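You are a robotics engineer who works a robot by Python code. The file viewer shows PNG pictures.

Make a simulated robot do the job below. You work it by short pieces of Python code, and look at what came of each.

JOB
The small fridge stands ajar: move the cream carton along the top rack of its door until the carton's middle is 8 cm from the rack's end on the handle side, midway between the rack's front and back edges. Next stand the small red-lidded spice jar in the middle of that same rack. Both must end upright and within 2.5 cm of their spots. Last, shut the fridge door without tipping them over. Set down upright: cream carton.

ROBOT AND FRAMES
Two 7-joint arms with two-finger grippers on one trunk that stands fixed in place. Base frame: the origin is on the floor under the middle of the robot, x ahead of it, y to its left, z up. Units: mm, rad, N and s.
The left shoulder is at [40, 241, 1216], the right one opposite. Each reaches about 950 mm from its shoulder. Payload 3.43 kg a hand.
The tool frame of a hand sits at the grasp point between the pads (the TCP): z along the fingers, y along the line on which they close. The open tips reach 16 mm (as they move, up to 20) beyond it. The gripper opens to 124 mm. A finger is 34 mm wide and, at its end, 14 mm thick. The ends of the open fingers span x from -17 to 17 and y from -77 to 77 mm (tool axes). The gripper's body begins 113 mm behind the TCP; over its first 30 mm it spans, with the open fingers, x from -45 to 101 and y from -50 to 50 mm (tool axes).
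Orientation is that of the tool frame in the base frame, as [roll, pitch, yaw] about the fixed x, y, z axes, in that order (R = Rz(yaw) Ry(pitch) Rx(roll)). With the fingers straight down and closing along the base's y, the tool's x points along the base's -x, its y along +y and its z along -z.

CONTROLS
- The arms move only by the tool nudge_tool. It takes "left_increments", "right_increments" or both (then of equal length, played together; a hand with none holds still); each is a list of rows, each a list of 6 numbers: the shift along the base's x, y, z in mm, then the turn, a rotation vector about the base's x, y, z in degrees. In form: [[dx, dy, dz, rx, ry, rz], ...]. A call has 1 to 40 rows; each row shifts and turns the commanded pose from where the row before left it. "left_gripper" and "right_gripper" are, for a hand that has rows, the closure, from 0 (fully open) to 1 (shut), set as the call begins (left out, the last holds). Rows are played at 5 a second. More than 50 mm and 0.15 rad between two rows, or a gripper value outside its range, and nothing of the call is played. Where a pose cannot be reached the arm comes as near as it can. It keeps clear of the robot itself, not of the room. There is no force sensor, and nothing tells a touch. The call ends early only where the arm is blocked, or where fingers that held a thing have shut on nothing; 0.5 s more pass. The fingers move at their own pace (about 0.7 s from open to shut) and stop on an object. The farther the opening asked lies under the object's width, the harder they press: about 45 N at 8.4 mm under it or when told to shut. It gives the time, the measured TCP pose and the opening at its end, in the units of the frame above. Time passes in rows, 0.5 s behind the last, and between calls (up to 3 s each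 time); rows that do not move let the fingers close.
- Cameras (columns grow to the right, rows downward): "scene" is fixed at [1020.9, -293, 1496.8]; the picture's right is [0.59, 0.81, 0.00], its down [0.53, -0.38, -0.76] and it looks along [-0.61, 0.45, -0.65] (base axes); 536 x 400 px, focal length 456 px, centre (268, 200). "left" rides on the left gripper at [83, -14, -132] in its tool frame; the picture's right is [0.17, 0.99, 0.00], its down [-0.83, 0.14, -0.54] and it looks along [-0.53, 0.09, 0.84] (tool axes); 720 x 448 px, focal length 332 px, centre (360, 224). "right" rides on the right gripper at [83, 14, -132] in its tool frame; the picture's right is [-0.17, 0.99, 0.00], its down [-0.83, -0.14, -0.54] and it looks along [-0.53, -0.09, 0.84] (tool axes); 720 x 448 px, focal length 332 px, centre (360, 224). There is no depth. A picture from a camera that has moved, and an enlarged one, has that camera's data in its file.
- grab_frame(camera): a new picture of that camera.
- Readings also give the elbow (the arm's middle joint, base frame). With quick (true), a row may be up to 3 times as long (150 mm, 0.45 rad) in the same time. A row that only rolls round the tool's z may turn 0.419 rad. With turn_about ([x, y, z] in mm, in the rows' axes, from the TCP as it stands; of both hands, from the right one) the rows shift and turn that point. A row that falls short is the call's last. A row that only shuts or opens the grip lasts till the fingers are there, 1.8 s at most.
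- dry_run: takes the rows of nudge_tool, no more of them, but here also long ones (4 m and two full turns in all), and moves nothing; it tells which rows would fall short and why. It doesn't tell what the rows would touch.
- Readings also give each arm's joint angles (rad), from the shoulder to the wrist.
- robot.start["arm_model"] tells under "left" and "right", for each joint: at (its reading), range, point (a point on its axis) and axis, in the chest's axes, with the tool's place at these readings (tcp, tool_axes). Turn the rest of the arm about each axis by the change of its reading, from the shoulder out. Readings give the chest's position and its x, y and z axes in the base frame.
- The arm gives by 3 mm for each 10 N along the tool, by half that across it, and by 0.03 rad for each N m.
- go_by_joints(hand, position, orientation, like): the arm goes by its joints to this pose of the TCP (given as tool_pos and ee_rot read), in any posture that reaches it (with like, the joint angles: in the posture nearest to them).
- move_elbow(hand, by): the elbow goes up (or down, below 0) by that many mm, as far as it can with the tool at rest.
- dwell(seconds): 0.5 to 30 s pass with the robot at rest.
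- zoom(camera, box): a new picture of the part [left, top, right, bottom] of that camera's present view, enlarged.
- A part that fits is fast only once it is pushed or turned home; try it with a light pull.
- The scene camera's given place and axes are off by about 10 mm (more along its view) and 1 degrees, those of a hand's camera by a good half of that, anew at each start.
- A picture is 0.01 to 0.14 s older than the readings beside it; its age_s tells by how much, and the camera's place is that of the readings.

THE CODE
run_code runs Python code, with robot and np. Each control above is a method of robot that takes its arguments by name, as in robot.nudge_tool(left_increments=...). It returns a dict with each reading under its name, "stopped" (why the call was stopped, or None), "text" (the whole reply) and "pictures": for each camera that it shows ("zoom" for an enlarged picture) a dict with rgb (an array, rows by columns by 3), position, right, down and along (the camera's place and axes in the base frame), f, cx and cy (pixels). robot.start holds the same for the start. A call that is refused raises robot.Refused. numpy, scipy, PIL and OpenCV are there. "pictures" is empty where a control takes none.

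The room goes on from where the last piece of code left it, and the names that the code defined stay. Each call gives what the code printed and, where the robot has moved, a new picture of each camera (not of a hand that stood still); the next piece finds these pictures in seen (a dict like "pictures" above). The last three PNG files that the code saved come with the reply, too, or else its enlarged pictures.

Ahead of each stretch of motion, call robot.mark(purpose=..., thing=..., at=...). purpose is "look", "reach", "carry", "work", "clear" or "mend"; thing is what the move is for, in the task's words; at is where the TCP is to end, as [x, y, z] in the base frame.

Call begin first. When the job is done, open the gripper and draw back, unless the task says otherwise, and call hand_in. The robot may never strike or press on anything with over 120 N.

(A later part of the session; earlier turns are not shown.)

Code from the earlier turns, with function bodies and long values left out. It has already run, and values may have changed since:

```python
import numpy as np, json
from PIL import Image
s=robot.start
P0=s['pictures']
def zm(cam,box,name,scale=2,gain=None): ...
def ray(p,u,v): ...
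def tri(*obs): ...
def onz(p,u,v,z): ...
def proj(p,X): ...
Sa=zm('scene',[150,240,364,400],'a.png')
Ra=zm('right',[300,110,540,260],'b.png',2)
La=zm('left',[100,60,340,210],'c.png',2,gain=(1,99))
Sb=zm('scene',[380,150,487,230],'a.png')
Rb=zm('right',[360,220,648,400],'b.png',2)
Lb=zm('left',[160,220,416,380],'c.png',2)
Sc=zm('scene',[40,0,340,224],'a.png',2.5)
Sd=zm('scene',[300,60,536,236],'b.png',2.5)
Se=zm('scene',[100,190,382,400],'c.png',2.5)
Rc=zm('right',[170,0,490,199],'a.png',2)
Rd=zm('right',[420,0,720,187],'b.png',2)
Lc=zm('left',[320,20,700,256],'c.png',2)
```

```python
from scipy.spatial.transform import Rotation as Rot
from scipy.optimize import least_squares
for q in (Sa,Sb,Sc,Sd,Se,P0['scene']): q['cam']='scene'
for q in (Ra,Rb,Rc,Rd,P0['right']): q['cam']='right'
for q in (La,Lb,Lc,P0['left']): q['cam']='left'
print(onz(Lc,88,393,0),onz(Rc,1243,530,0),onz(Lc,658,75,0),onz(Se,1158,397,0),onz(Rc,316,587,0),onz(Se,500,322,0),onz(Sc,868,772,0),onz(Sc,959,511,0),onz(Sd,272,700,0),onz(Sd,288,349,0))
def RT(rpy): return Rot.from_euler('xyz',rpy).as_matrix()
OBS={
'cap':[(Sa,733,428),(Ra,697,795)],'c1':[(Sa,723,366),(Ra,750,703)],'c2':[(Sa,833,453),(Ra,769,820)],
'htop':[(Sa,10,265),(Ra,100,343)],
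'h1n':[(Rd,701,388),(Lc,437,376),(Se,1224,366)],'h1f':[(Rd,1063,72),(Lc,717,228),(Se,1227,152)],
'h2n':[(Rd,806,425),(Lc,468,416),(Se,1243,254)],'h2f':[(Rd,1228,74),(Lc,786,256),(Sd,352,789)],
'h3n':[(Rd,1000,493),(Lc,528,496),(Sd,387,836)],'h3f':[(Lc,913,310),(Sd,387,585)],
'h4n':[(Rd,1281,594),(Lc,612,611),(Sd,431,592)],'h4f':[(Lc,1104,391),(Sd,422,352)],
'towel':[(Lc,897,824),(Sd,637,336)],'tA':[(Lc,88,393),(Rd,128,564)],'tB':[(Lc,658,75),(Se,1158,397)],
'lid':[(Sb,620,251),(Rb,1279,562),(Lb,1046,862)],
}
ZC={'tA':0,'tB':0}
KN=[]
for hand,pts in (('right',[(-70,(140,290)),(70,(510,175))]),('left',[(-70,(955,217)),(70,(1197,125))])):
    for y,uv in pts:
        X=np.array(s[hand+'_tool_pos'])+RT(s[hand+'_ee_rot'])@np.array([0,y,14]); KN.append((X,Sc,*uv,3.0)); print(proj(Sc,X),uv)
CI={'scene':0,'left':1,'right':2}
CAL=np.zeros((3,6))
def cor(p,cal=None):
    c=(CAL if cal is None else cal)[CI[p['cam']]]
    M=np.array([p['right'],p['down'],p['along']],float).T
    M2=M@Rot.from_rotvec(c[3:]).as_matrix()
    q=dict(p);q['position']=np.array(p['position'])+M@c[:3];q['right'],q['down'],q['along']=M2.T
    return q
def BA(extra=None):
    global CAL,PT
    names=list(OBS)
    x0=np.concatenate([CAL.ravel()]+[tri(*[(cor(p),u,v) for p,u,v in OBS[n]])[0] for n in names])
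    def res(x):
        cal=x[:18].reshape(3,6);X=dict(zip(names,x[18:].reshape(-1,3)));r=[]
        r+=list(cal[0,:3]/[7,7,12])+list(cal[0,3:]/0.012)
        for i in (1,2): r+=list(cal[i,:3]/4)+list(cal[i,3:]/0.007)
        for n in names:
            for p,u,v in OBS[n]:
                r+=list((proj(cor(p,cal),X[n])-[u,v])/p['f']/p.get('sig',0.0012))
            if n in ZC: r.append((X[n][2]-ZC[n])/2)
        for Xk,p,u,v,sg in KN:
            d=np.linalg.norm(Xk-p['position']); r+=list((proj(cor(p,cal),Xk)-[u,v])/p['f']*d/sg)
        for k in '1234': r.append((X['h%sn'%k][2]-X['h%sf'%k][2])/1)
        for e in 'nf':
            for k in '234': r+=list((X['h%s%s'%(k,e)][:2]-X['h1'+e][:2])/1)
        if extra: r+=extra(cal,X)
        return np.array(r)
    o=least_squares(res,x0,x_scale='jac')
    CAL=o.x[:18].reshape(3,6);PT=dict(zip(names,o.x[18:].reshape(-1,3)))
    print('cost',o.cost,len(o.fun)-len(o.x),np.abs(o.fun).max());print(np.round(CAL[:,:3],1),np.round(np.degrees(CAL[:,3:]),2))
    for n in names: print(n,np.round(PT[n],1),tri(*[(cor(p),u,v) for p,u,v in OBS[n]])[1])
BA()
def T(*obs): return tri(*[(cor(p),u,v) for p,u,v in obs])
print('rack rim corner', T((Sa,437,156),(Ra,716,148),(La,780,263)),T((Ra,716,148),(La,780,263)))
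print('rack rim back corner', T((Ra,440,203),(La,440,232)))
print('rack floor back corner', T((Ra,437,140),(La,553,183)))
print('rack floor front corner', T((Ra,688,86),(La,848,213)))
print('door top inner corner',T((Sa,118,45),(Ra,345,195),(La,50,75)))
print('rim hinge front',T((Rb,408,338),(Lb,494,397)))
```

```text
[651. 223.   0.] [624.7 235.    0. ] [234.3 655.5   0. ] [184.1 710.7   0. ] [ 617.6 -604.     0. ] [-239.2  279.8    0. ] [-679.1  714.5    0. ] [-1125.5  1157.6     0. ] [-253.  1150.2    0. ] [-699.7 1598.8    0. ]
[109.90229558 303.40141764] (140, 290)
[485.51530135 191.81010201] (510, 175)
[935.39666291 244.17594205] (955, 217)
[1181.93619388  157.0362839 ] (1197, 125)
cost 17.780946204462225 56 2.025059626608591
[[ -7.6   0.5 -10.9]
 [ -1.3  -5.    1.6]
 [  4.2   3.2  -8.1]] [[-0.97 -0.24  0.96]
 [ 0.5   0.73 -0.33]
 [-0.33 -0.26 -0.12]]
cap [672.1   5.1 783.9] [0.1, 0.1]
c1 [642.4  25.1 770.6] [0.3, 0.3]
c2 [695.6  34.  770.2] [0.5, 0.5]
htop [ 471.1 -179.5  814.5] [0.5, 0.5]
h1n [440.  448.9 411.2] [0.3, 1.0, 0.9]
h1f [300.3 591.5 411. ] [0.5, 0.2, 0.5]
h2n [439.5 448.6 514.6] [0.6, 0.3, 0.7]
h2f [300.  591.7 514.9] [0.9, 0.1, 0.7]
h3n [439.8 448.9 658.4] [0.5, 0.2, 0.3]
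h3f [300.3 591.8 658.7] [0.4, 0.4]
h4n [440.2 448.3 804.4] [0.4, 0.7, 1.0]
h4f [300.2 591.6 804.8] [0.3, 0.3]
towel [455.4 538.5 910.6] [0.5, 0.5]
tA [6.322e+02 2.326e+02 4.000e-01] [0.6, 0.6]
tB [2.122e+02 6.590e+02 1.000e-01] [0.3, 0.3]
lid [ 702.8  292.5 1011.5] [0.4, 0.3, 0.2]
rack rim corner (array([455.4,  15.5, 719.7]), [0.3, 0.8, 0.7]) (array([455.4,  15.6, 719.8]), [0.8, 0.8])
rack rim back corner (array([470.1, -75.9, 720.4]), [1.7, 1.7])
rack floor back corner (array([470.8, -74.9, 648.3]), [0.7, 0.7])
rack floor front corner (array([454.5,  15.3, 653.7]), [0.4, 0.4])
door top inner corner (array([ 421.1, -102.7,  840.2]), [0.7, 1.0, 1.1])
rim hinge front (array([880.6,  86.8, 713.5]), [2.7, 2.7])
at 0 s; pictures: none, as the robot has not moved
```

```python
import cv2
from PIL import ImageDraw
def mosaic(cam,n=4):
    W,H=(536,400) if cam=='scene' else (720,448)
    out=np.zeros((H*n,W*n,3),np.uint8)
    for i in range(n):
        for j in range(n):
            q=robot.zoom(camera=cam,box=[j*W//n,i*H//n,(j+1)*W//n,(i+1)*H//n])['pictures']['zoom']
            out[i*H:(i+1)*H,j*W:(j+1)*W]=q['rgb']
            if i==0 and j==0: q0=dict(q)
    q0['rgb']=out;q0['cam']=cam;return q0
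MR=mosaic('right');ML=mosaic('left');MS=mosaic('scene')
th=np.radians(9.5);U=np.array([np.cos(th),np.sin(th),0]);N=np.array([-np.sin(th),np.cos(th),0]);Z=np.array([0,0,1.])
def D(X): X=np.array(X,float);return np.round([X@U,X@N,X[2]],1)
def W(u,n,z): return u*U+n*N+z*Z
def rect(p,z,u0,u1,n0,n1,sc=2.4,step=20,gain=None):
    q=cor(p);uu,nn=np.meshgrid(np.arange(u0,u1,1/sc),np.arange(n1,n0,-1/sc))
    X=uu[...,None]*U+nn[...,None]*N+z*Z-q['position'];w=X@q['along']
    mx=q['cx']+q['f']*(X@q['right'])/w-0.5;my=q['cy']+q['f']*(X@q['down'])/w-0.5
    im=cv2.remap(p['rgb'],mx.astype(np.float32),my.astype(np.float32),cv2.INTER_CUBIC)
    if gain:
        l=cv2.cvtColor(im,cv2.COLOR_RGB2LAB);l[...,0]=cv2.createCLAHE(gain,(8,3)).apply(l[...,0]);im=cv2.cvtColor(l,cv2.COLOR_LAB2RGB)
    I=Image.fromarray(im);d=ImageDraw.Draw(I)
    for u in range(int(np.ceil(u0/step))*step,u1,step):
        d.text(((u-u0)*sc-8,0),str(u),fill=(255,255,0))
        for n in range(int(np.ceil(n0/step))*step,n1,step):
            x,y=(u-u0)*sc,(n1-n)*sc;d.ellipse([x-1,y-1,x+1,y+1],fill=(0,0,255))
    for n in range(int(np.ceil(n0/step))*step,n1,step): d.text((0,(n1-n)*sc-5),str(n),fill=(255,255,0))
    return I
def stack(L,name):
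    I=Image.new('RGB',(max(i.width for i in L),sum(i.height for i in L)));y=0
    for i in L: I.paste(i,(0,y));y+=i.height
    I.save(name)
stack([rect(p,720,400,960,-90,70,gain=4) for p in (MR,ML,MS)],'a.png')
stack([rect(p,842,370,970,-210,-50,gain=2) for p in (MR,ML,MS)],'b.png')
stack([rect(p,655,400,960,-90,70,gain=4) for p in (MR,ML,MS)],'c.png')
for k in ('cap','c1','c2','htop','lid'): print(k,D(PT[k]))
```

```text
cap [ 663.8 -105.9  783.9]
c1 [637.7 -81.3 770.6]
c2 [691.6 -81.3 770.2]
htop [ 435.  -254.8  814.5]
lid [ 741.5  172.5 1011.5]
at 0 s; pictures: a.png, b.png, c.png
```

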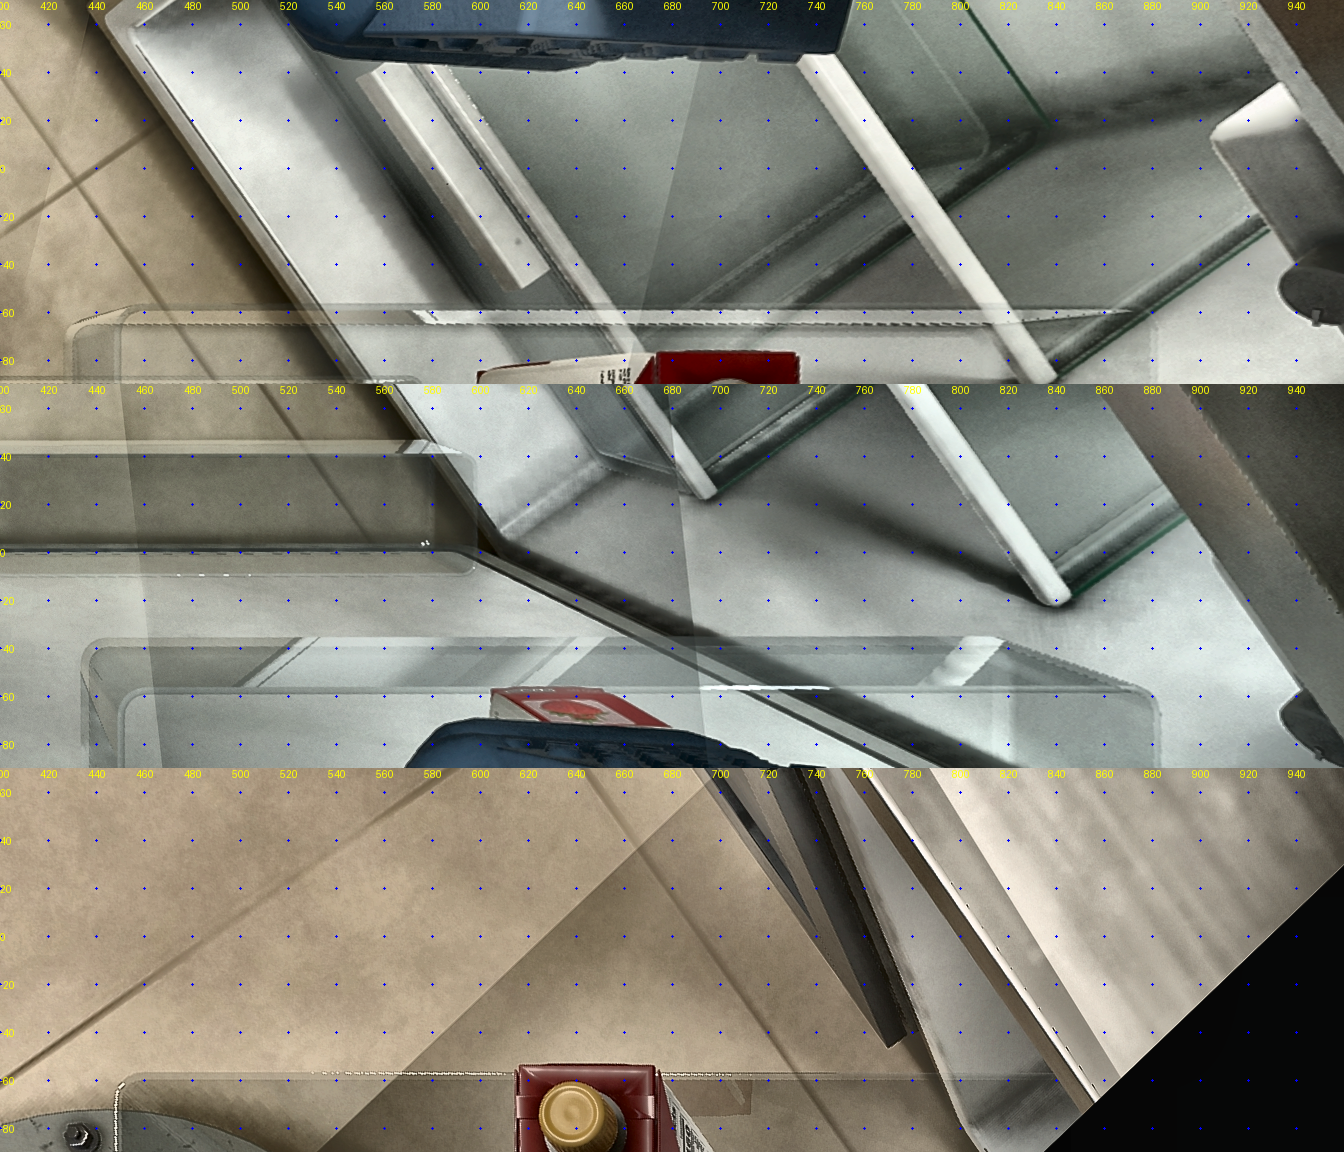

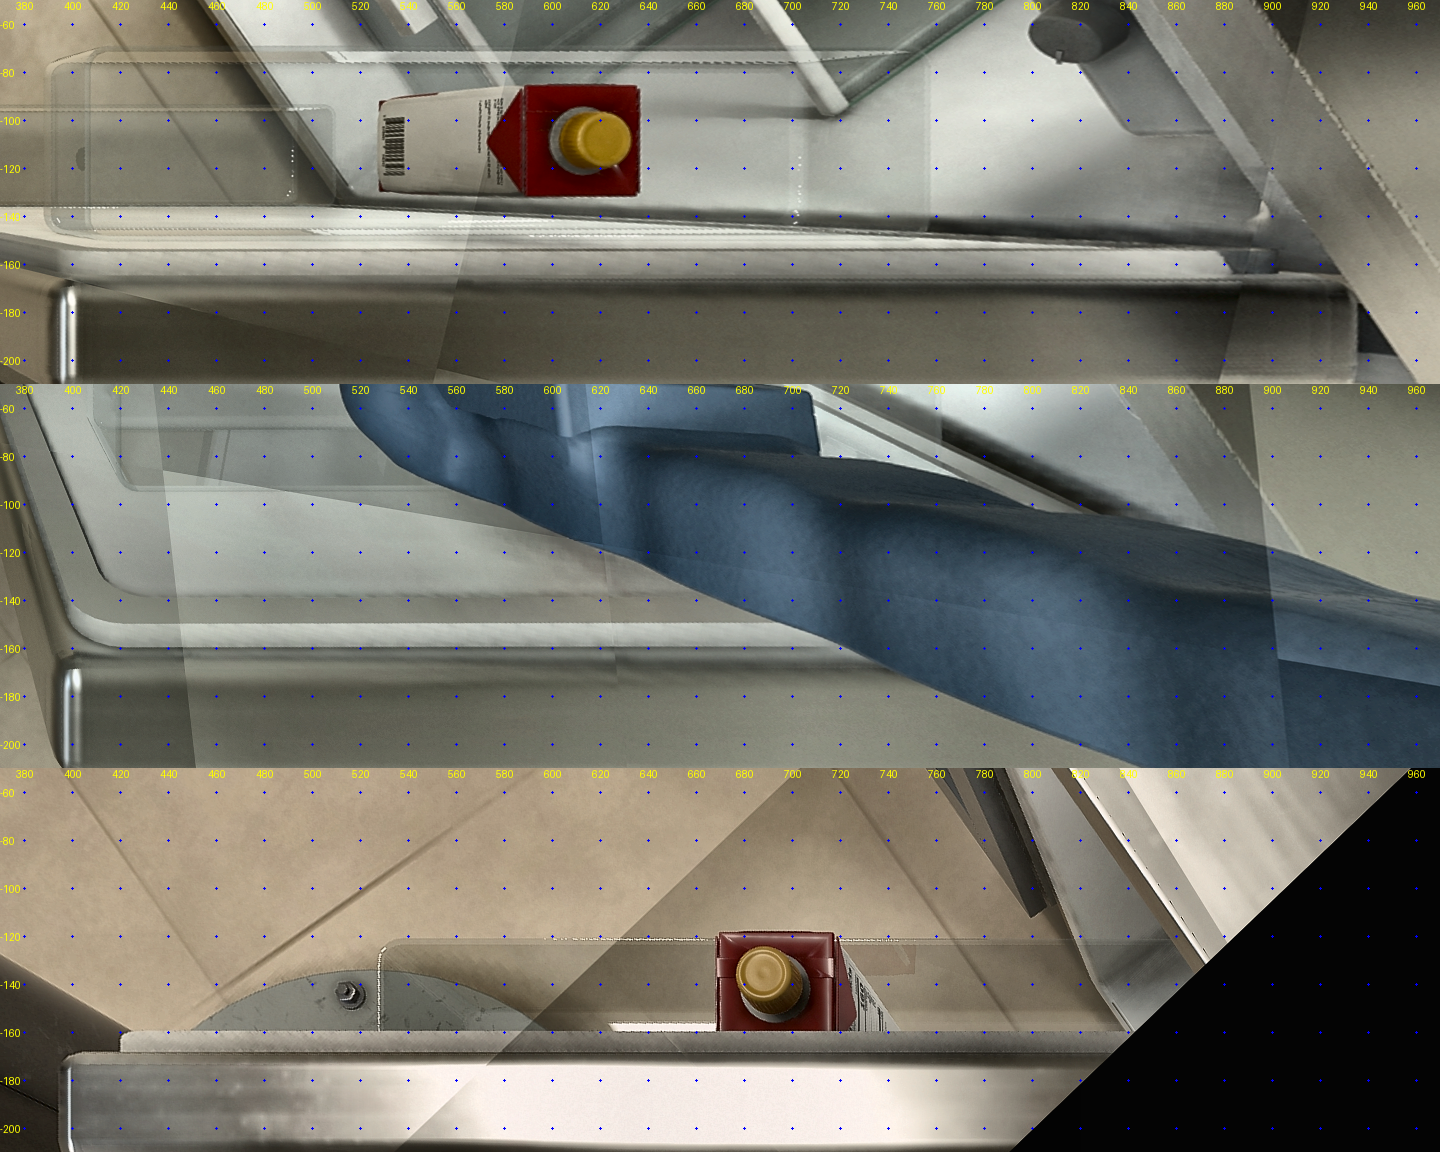

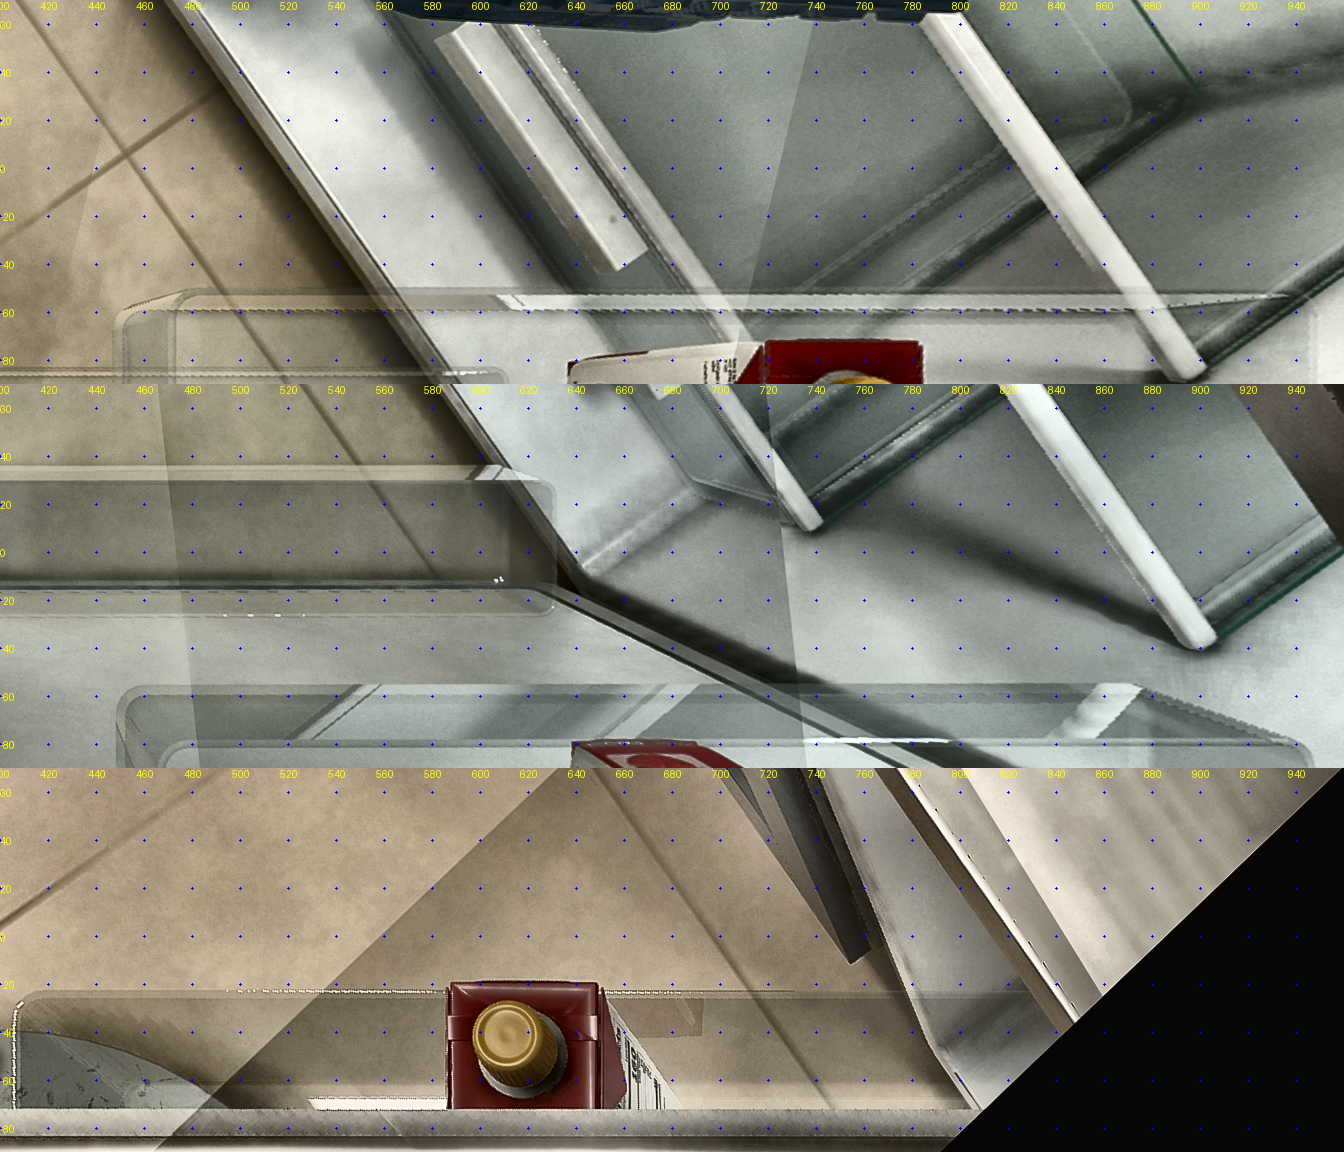

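```python
stack([rect(p,720,400,960,-190,-30,gain=4) for p in (MR,ML)]+[rect(MR,770,400,960,-190,-30)],'a.png')
stack([rect(p,909,400,1100,-250,450,sc=1,step=50) for p in (MR,)],'b.png')
I=Image.new('RGB',(1400,700));I.paste(rect(MR,909,400,1100,-250,450,sc=1,step=50),(0,0));I.paste(rect(ML,909,400,1100,-250,450,sc=1,step=50),(700,0));I.save('b.png')
stack([rect(p,845,370,990,-290,-130,sc=2.2,gain=2) for p in (MR,ML,MS)],'c.png')
def OZ(p,u,v,z): return onz(cor(p),u,v,z)
for z in (650,655,660): print(z,D(OZ(Ra,581,569,z)),D(OZ(Ra,706,545,z)))
for z in (905,910): print(z,OZ(Lb,1056,518,z),OZ(Sb,500,757,z), OZ(Lb,1440,172,z),OZ(Lb,240,678,z),OZ(Rb,128,775,z),OZ(Sd,492,990,z),OZ(Sd,448,50,z))
```

```text
650 [ 639.7 -131.8  650. ] [640.5 -80.  650. ]
655 [ 636.8 -131.7  655. ] [637.6 -80.2 655. ]
660 [ 634.  -131.6  660. ] [634.6 -80.5 660. ]
905 [691.  289.3 905. ] [714.6 283.  905. ] [536.6 354.7 905. ] [833.   53.2 905. ] [960.9 -77.3 905. ] [681.7 203.4 905. ] [210.1 683.4 905. ]
910 [685.8 288.  910. ] [717.2 278.1 910. ] [533.3 352.6 910. ] [826.   54.9 910. ] [953.1 -77.4 910. ] [684.6 199.2 910. ] [216.9 675.1 910. ]
at 0 s; pictures: a.png, b.png, c.png
```

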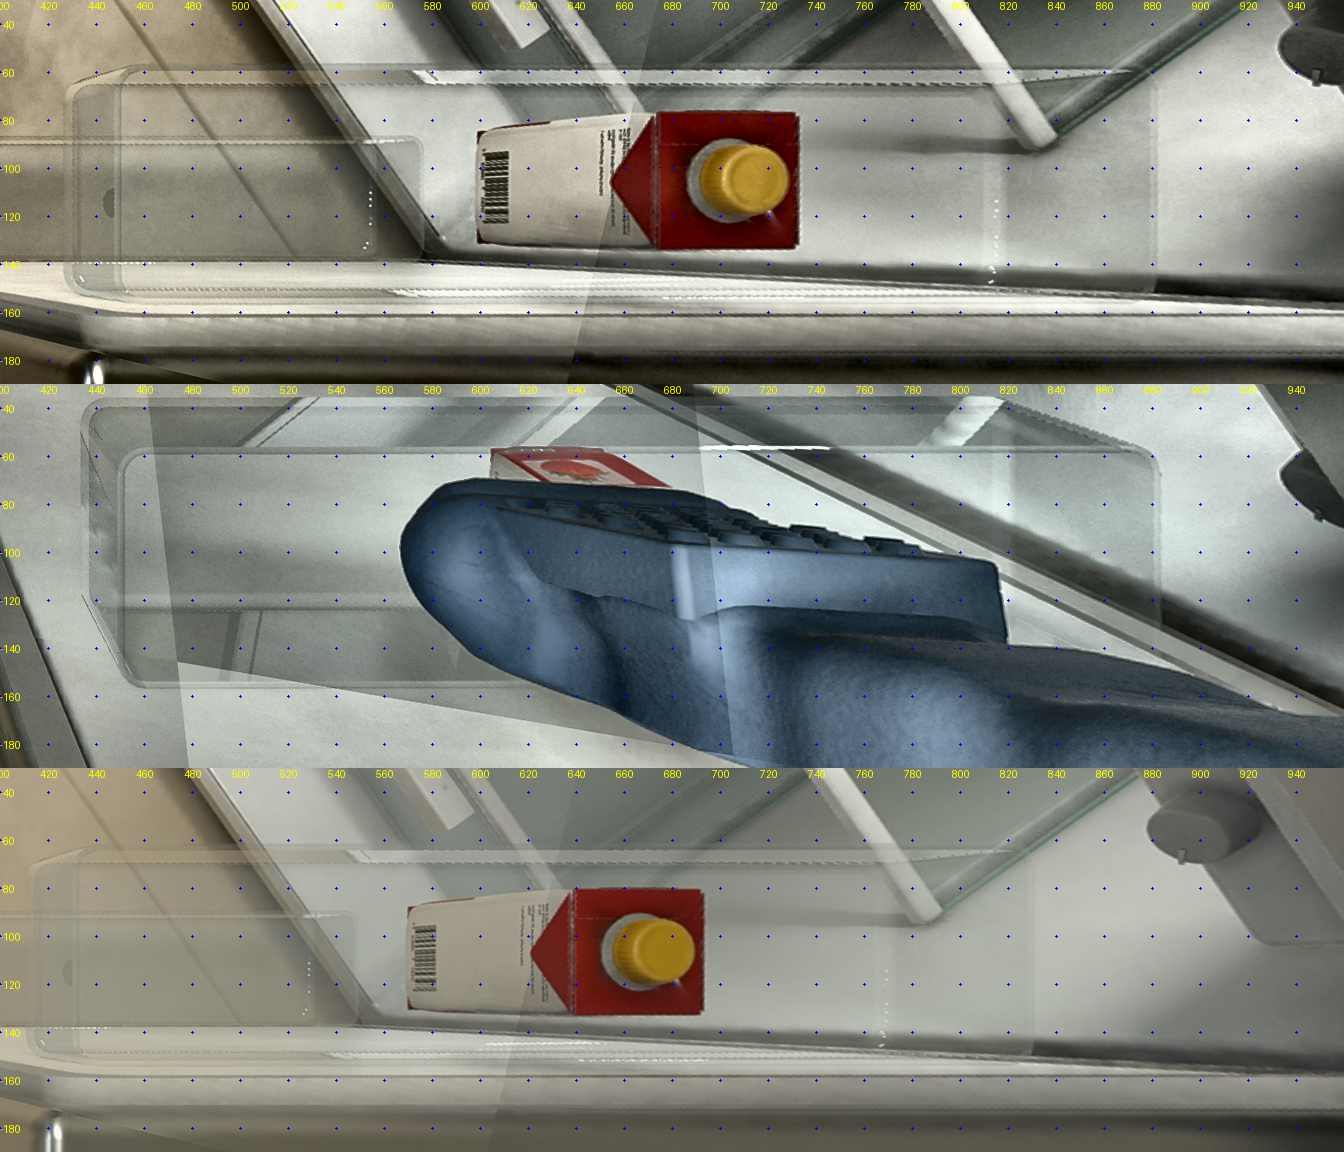

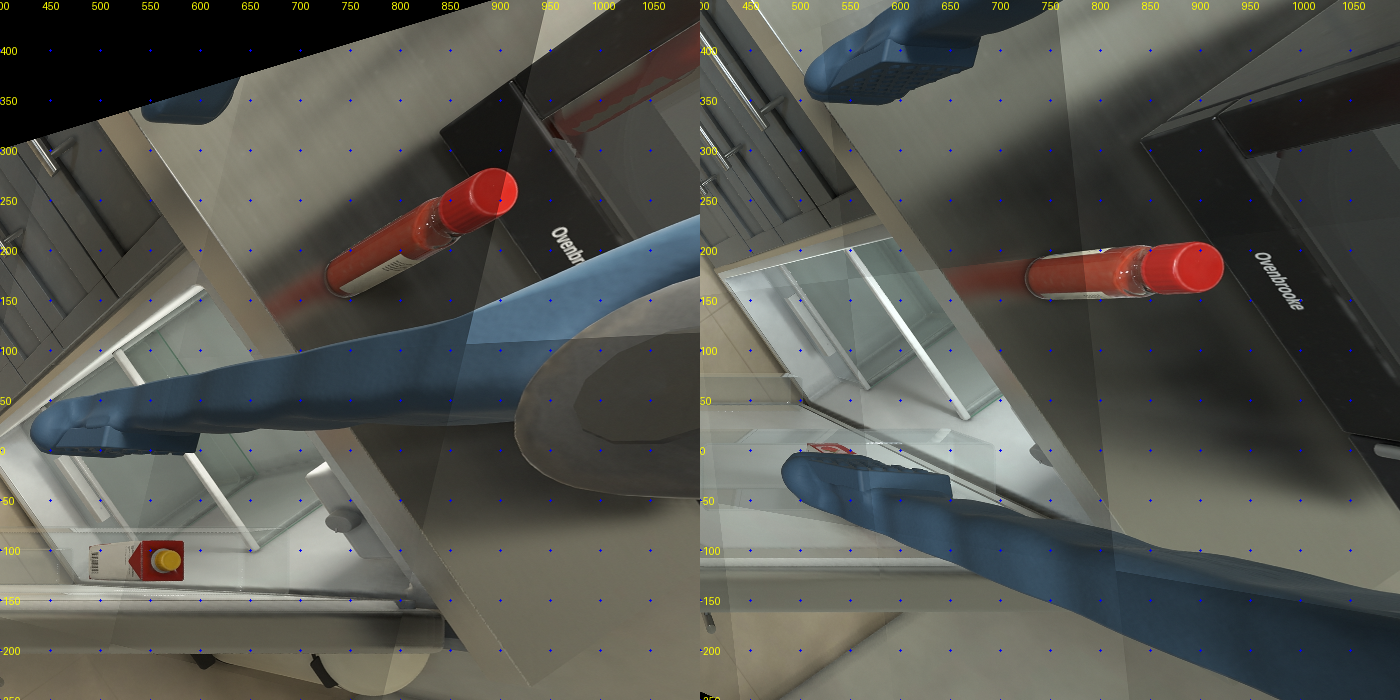

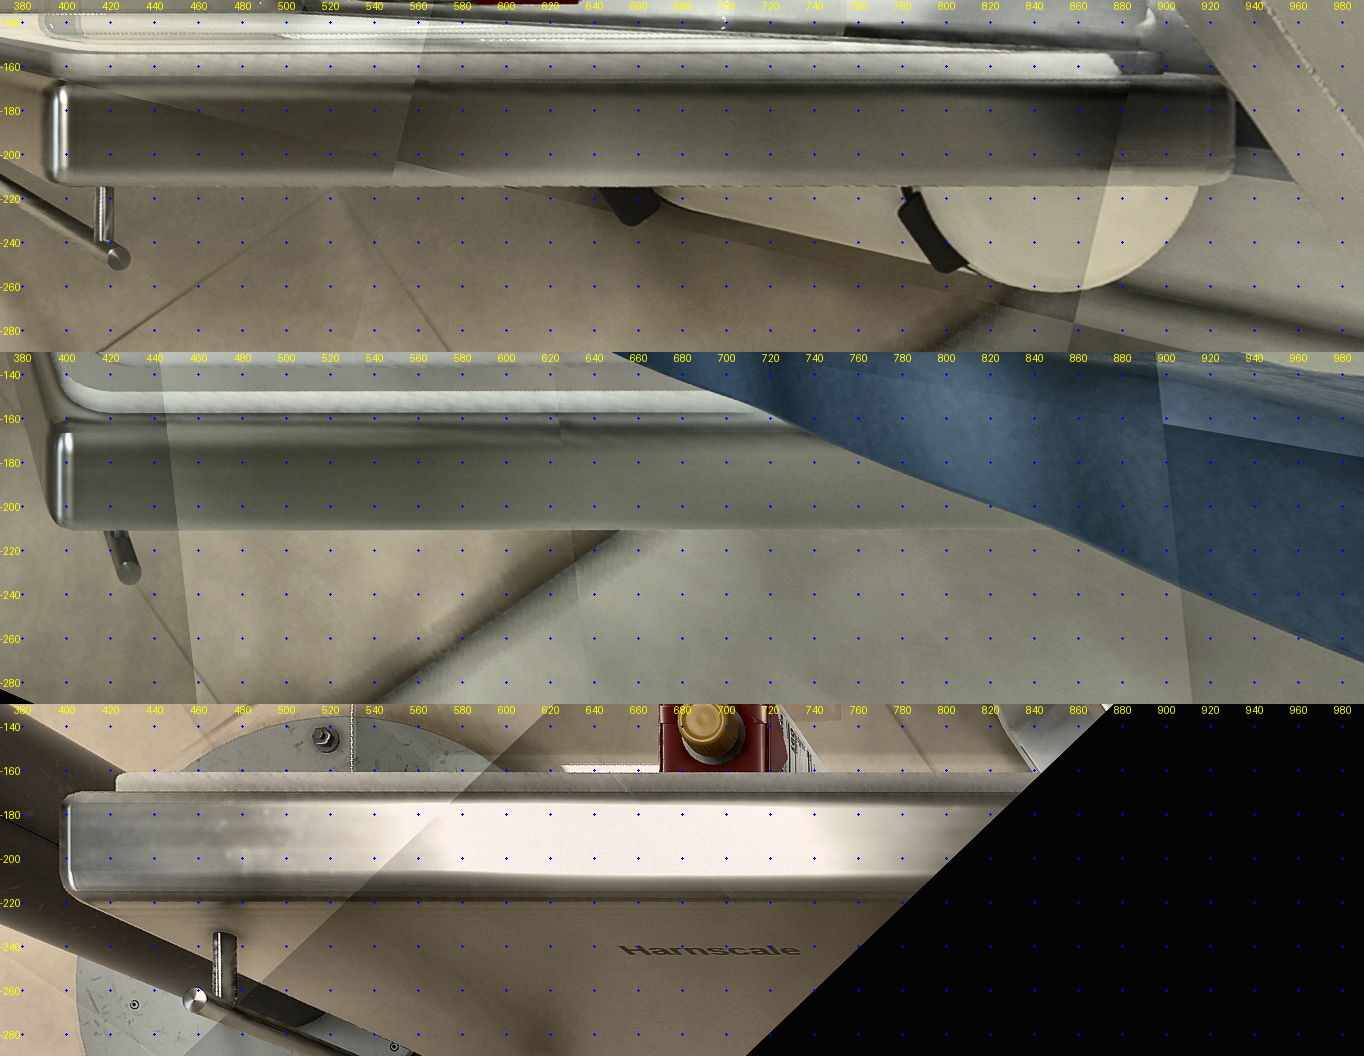

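```python
def Rlean(a,yaw=0):
    a=np.radians(a);z=-np.cos(a)*Z-np.sin(a)*N;x=-np.cos(a)*N+np.sin(a)*Z
    return Rot.from_euler('z',yaw,degrees=True).as_matrix()@np.array([x,np.cross(z,x),z]).T
CMD={h:(np.array(s[h+'_tool_pos']),RT(s[h+'_ee_rot'])) for h in ('left','right')}
from math import comb
def bez(P,t):
    n=len(P)-1;return sum(comb(n,i)*(1-t[:,None])**(n-i)*t[:,None]**i*np.array(P[i],float) for i in range(n+1))
def ease(n,a=0.25,b=0.3):
    t=(np.arange(n)+.5)/n;v=np.minimum(1,np.minimum(t/a if a else 1,(1-t)/b if b else 1))*np.ones(n);return np.r_[0,np.cumsum(v)]/v.sum()
def path(start,ctrl,R1,n,r0=0,r1=1,a=.25,b=.3):
    p0,R0=start;C=bez([p0]+list(ctrl),np.linspace(0,1,400));L=np.r_[0,np.cumsum(np.linalg.norm(np.diff(C,axis=0),axis=1))]
    e=ease(n,a,b);P=np.array([np.interp(e*L[-1],L,C[:,k]) for k in range(3)]).T
    rv=Rot.from_matrix(R1@R0.T).as_rotvec();f=np.clip((e-r0)/(r1-r0),0,1)
    return [(P[i],Rot.from_rotvec(rv*f[i]).as_matrix()@R0) for i in range(1,n+1)]
def rows(start,poses):
    out=[];p,R=start
    for q,S in poses:
        out.append([float(v) for v in np.r_[q-p,np.degrees(Rot.from_matrix(S@R.T).as_rotvec())]]);p,R=q,S
    return out
def chk(r): r=np.array(r);return len(r),np.linalg.norm(r[:,:3],axis=1).max().round(1),np.linalg.norm(r[:,3:],axis=1).max().round(1)
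G=W(664.7,-106,742)
for a in (15,20,25):
    Rg=Rlean(a);pre=G-Rg[:,2]*85
    ps=path(CMD['left'],[pre-Rg[:,2]*200,pre],Rg,18,r1=.9)+[(G,Rg),(G+20*Z,Rg),(W(530,-106,762),Rg),(W(530,-106,742),Rg)]
    r=rows(CMD['left'],ps);print(a,chk(r[:18]),robot.dry_run(left_increments=r)['text'])
# jar size
q=cor(Sb);d=(PT['lid']-q['position'])@q['along']
def dist_axis(p,u,v,c):
    o,dd=ray(cor(p),u,v);n=np.cross(dd,Z);n/=np.linalg.norm(n);t=((c-o)[:2]@dd[:2])/(dd[:2]@dd[:2]);return round((o-c)@n,1),round(o[2]+t*dd[2],1)
for uv in [(505,230),(731,280),(480,310),(710,360),(455,355),(702,425),(374,660),(612,715)]: print(uv,dist_axis(Sb,*uv,PT['lid']))
for uv in [(973,860),(1120,860),(975,800),(1120,800),(972,740),(1129,740),(982,570),(1128,570)]: print(uv,dist_axis(Lb,*uv,PT['lid']))
```

```text
15 (18, np.float64(40.3), np.float64(8.0)) every row is in reach
20 (18, np.float64(40.0), np.float64(8.1)) every row is in reach
25 (18, np.float64(39.8), np.float64(8.2)) every row is in reach
(505, 230) (np.float64(-18.7), np.float64(1010.9))
(731, 280) (np.float64(18.6), np.float64(1012.2))
(480, 310) (np.float64(-19.1), np.float64(993.0))
(710, 360) (np.float64(19.4), np.float64(994.8))
(455, 355) (np.float64(-21.1), np.float64(982.1))
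(702, 425) (np.float64(21.5), np.float64(980.9))
(374, 660) (np.float64(-20.5), np.float64(907.8))
(612, 715) (np.float64(22.4), np.float64(910.8))
(973, 860) (np.float64(19.0), np.float64(1011.9))
(1120, 860) (np.float64(-19.1), np.float64(1011.1))
(975, 800) (np.float64(19.6), np.float64(994.4))
(1120, 800) (np.float64(-19.2), np.float64(993.5))
(972, 740) (np.float64(21.5), np.float64(975.9))
(1129, 740) (np.float64(-21.8), np.float64(974.9))
(982, 570) (np.float64(22.3), np.float64(916.1))
(1128, 570) (np.float64(-22.0), np.float64(914.7))
at 0 s; pictures: scene
```

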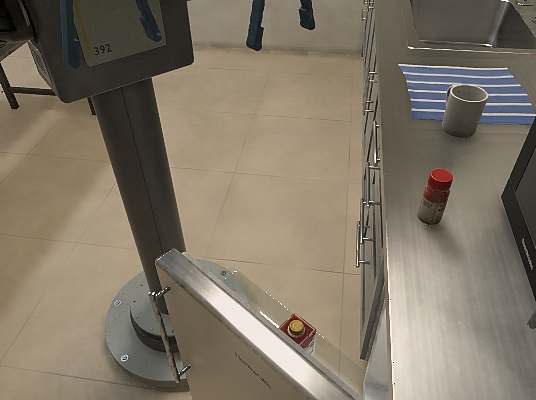

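```python
def play(hand,ps,grip=None):
    global last
    r=rows(CMD[hand],ps);print(chk(r));kw={hand+'_increments':r}
    if grip is not None: kw[hand+'_gripper']=grip
    last=robot.nudge_tool(**kw);CMD[hand]=ps[-1]
    p=np.array(last[hand+'_tool_pos']);e=Rot.from_matrix(RT(last[hand+'_ee_rot'])@ps[-1][1].T).as_rotvec()
    print('stopped',last['stopped'],'pos',p,'door frame',D(p),'err',np.round(p-ps[-1][0],1),np.round(np.degrees(e),2),'open',last[hand+'_opening'],last[hand+'_joint angles'],last[hand+'_elbow'])
    if last['stopped']: print(last['text'])
    return last
Rg=Rlean(20);pre=G-Rg[:,2]*85
ps=path(CMD['left'],[pre-Rg[:,2]*170,pre],Rg,18,r1=.9)
robot.mark(purpose='reach',thing='cream carton',at=G.round(1).tolist())
play('left',ps,0.27)
L1=zm('left',[180,60,540,284],'a.png',2);L1['cam']='left'
for k in ('cap','c1','c2'): print(k,proj(cor(L1),PT[k]))
```

```text
(18, np.float64(39.6), np.float64(8.1))
stopped None pos [668.2  33.2 821.7] door frame [664.5 -77.5 821.7] err [-0.1 -0.6 -0.2] [-0.04  0.24 -0.21] open 90.8 [1.154, 0.236, -1.215, 0.96, -2.241, 1.525, -1.236] [375.7, 299.6, 1079.1]
cap [739.25635815 440.99307396]
c1 [870.36476768 620.74361666]
c2 [524.41037676 568.57564272]
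at 4 s; pictures: scene, left, a.png
```

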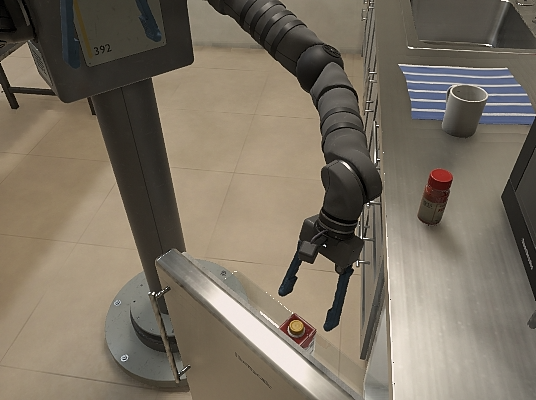

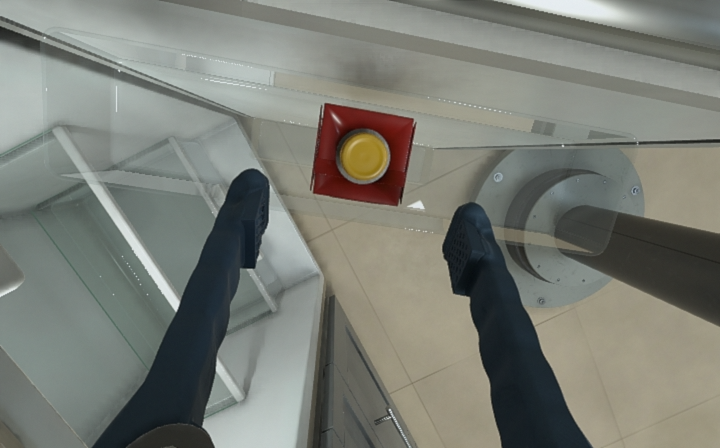

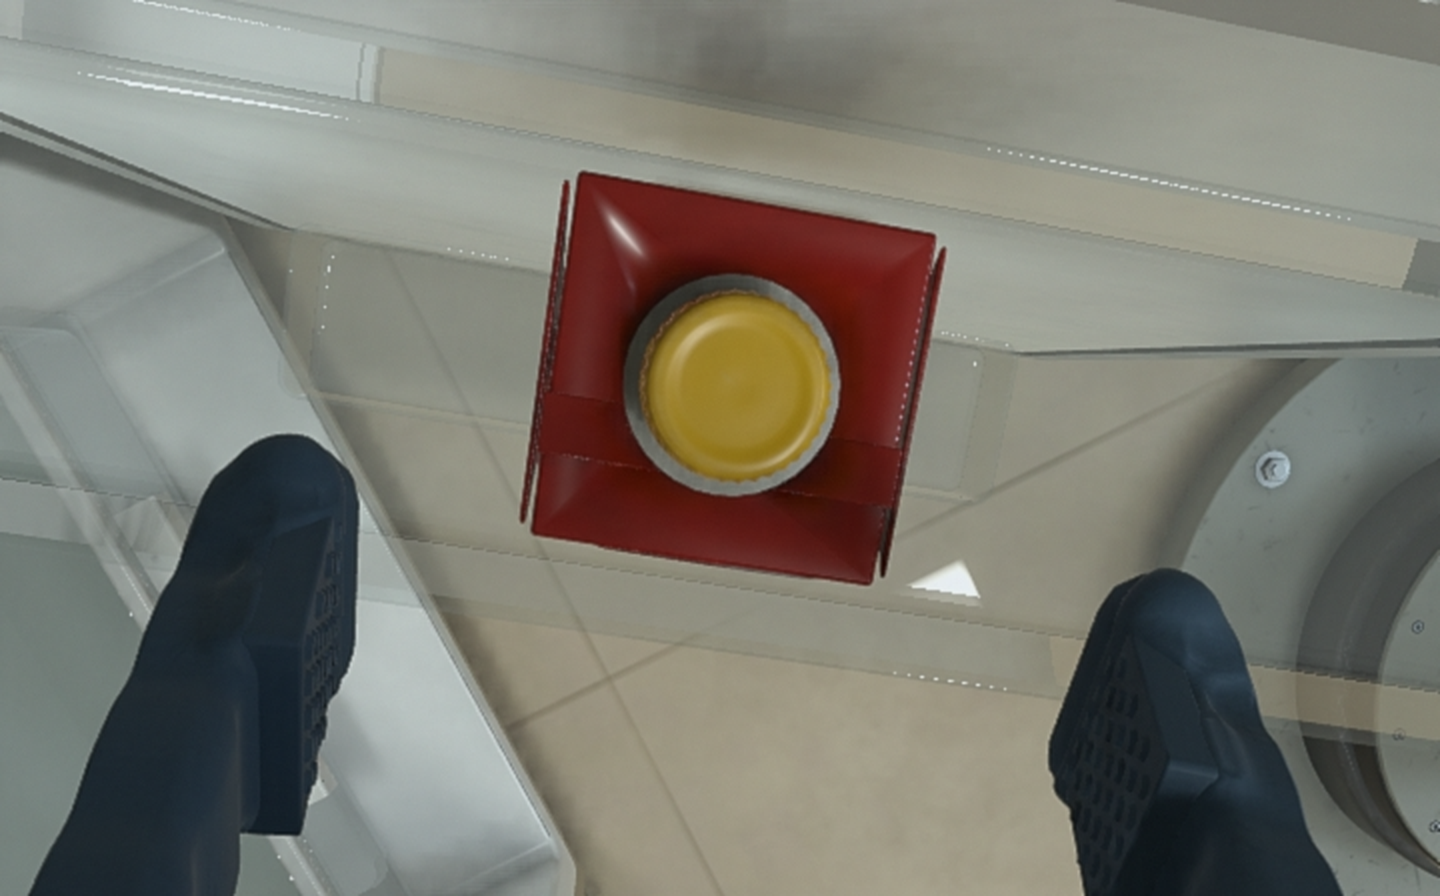

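```python
L1['sig']=0.003
OBS['cap'].append((L1,738,387));OBS['c1'].append((L1,871,584));OBS['c2'].append((L1,531,533))
OBS['bolt']=[(L1,1273,468),(Sa,369,162)]
S1=zm('scene',[260,240,394,340],'a.png',2);S1['cam']='scene'
p1=np.array(last['left_tool_pos']);R1=RT(last['left_ee_rot'])
I=Image.fromarray(S1['rgb']);d=ImageDraw.Draw(I)
BA()
for sy in (-1,1):
    for x in (-17,17):
        for y in (45.4,59.4):
            u,v=proj(cor(S1),p1+R1@[x,sy*y,18]);d.ellipse([u-2,v-2,u+2,v+2],fill=(255,255,0))
I.save('a.png')
I=Image.fromarray(L1['rgb']);d=ImageDraw.Draw(I)
for sy in (-1,1):
    for x in (-17,17):
        for y in (45.4,59.4):
            u,v=proj(cor(L1),p1+R1@[x,sy*y,18]);d.ellipse([u-3,v-3,u+3,v+3],fill=(255,255,0))
I.save('b.png')
ML1=mosaic('left',2)
stack([rect(ML1,z,400,960,-190,-30,gain=4) for z in (720,655,770)],'c.png')
for k in ('cap','c1','c2','htop','lid'): print(k,D(PT[k]))
```

```text
cost 1794.5640551538916 63 29.84407554437241
[[-19.7  50.5 -56.6]
 [-10.5  -5.  -41.5]
 [-24.1   6.  -25.3]] [[1.1  0.78 0.09]
 [0.05 1.82 1.54]
 [0.6  1.   1.58]]
cap [682.   -3.4 760.6] [8.6, 1.3, 9.5]
c1 [647.   21.8 749.7] [10.5, 2.7, 11.9]
c2 [709.8  32.4 742.3] [4.0, 2.0, 4.6]
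htop [ 472.1 -194.5  779.2] [4.2, 4.2]
h1n [439.5 482.4 390.8] [1.0, 1.5, 1.2]
h1f [290.4 642.1 390.5] [1.2, 1.2, 0.3]
h2n [438.6 482.6 494.9] [0.2, 2.4, 2.2]
h2f [290.8 642.3 495.4] [2.1, 1.7, 1.1]
h3n [440.8 481.3 642.9] [0.9, 1.5, 0.7]
h3f [290.  642.3 643.5] [0.2, 0.2]
h4n [443.5 478.6 795.7] [1.6, 1.6, 0.1]
h4f [290.2 642.3 797. ] [2.3, 2.3]
towel [461.7 573.6 914.9] [4.2, 4.2]
tA [ 6.191e+02  2.569e+02 -3.000e-01] [2.4, 2.4]
tB [199.1 712.4  -4. ] [1.2, 1.2]
lid [ 728.7  293.3 1015.2] [2.6, 5.7, 6.0]
bolt [529.2 -28.5 730.6] [31.8, 31.8]
cap [ 672.1 -115.9  760.6]
c1 [641.7 -85.3 749.7]
c2 [705.5 -85.2 742.3]
htop [ 433.6 -269.8  779.2]
lid [ 767.1  169.  1015.2]
at 4 s; pictures: a.png, b.png, c.png
```

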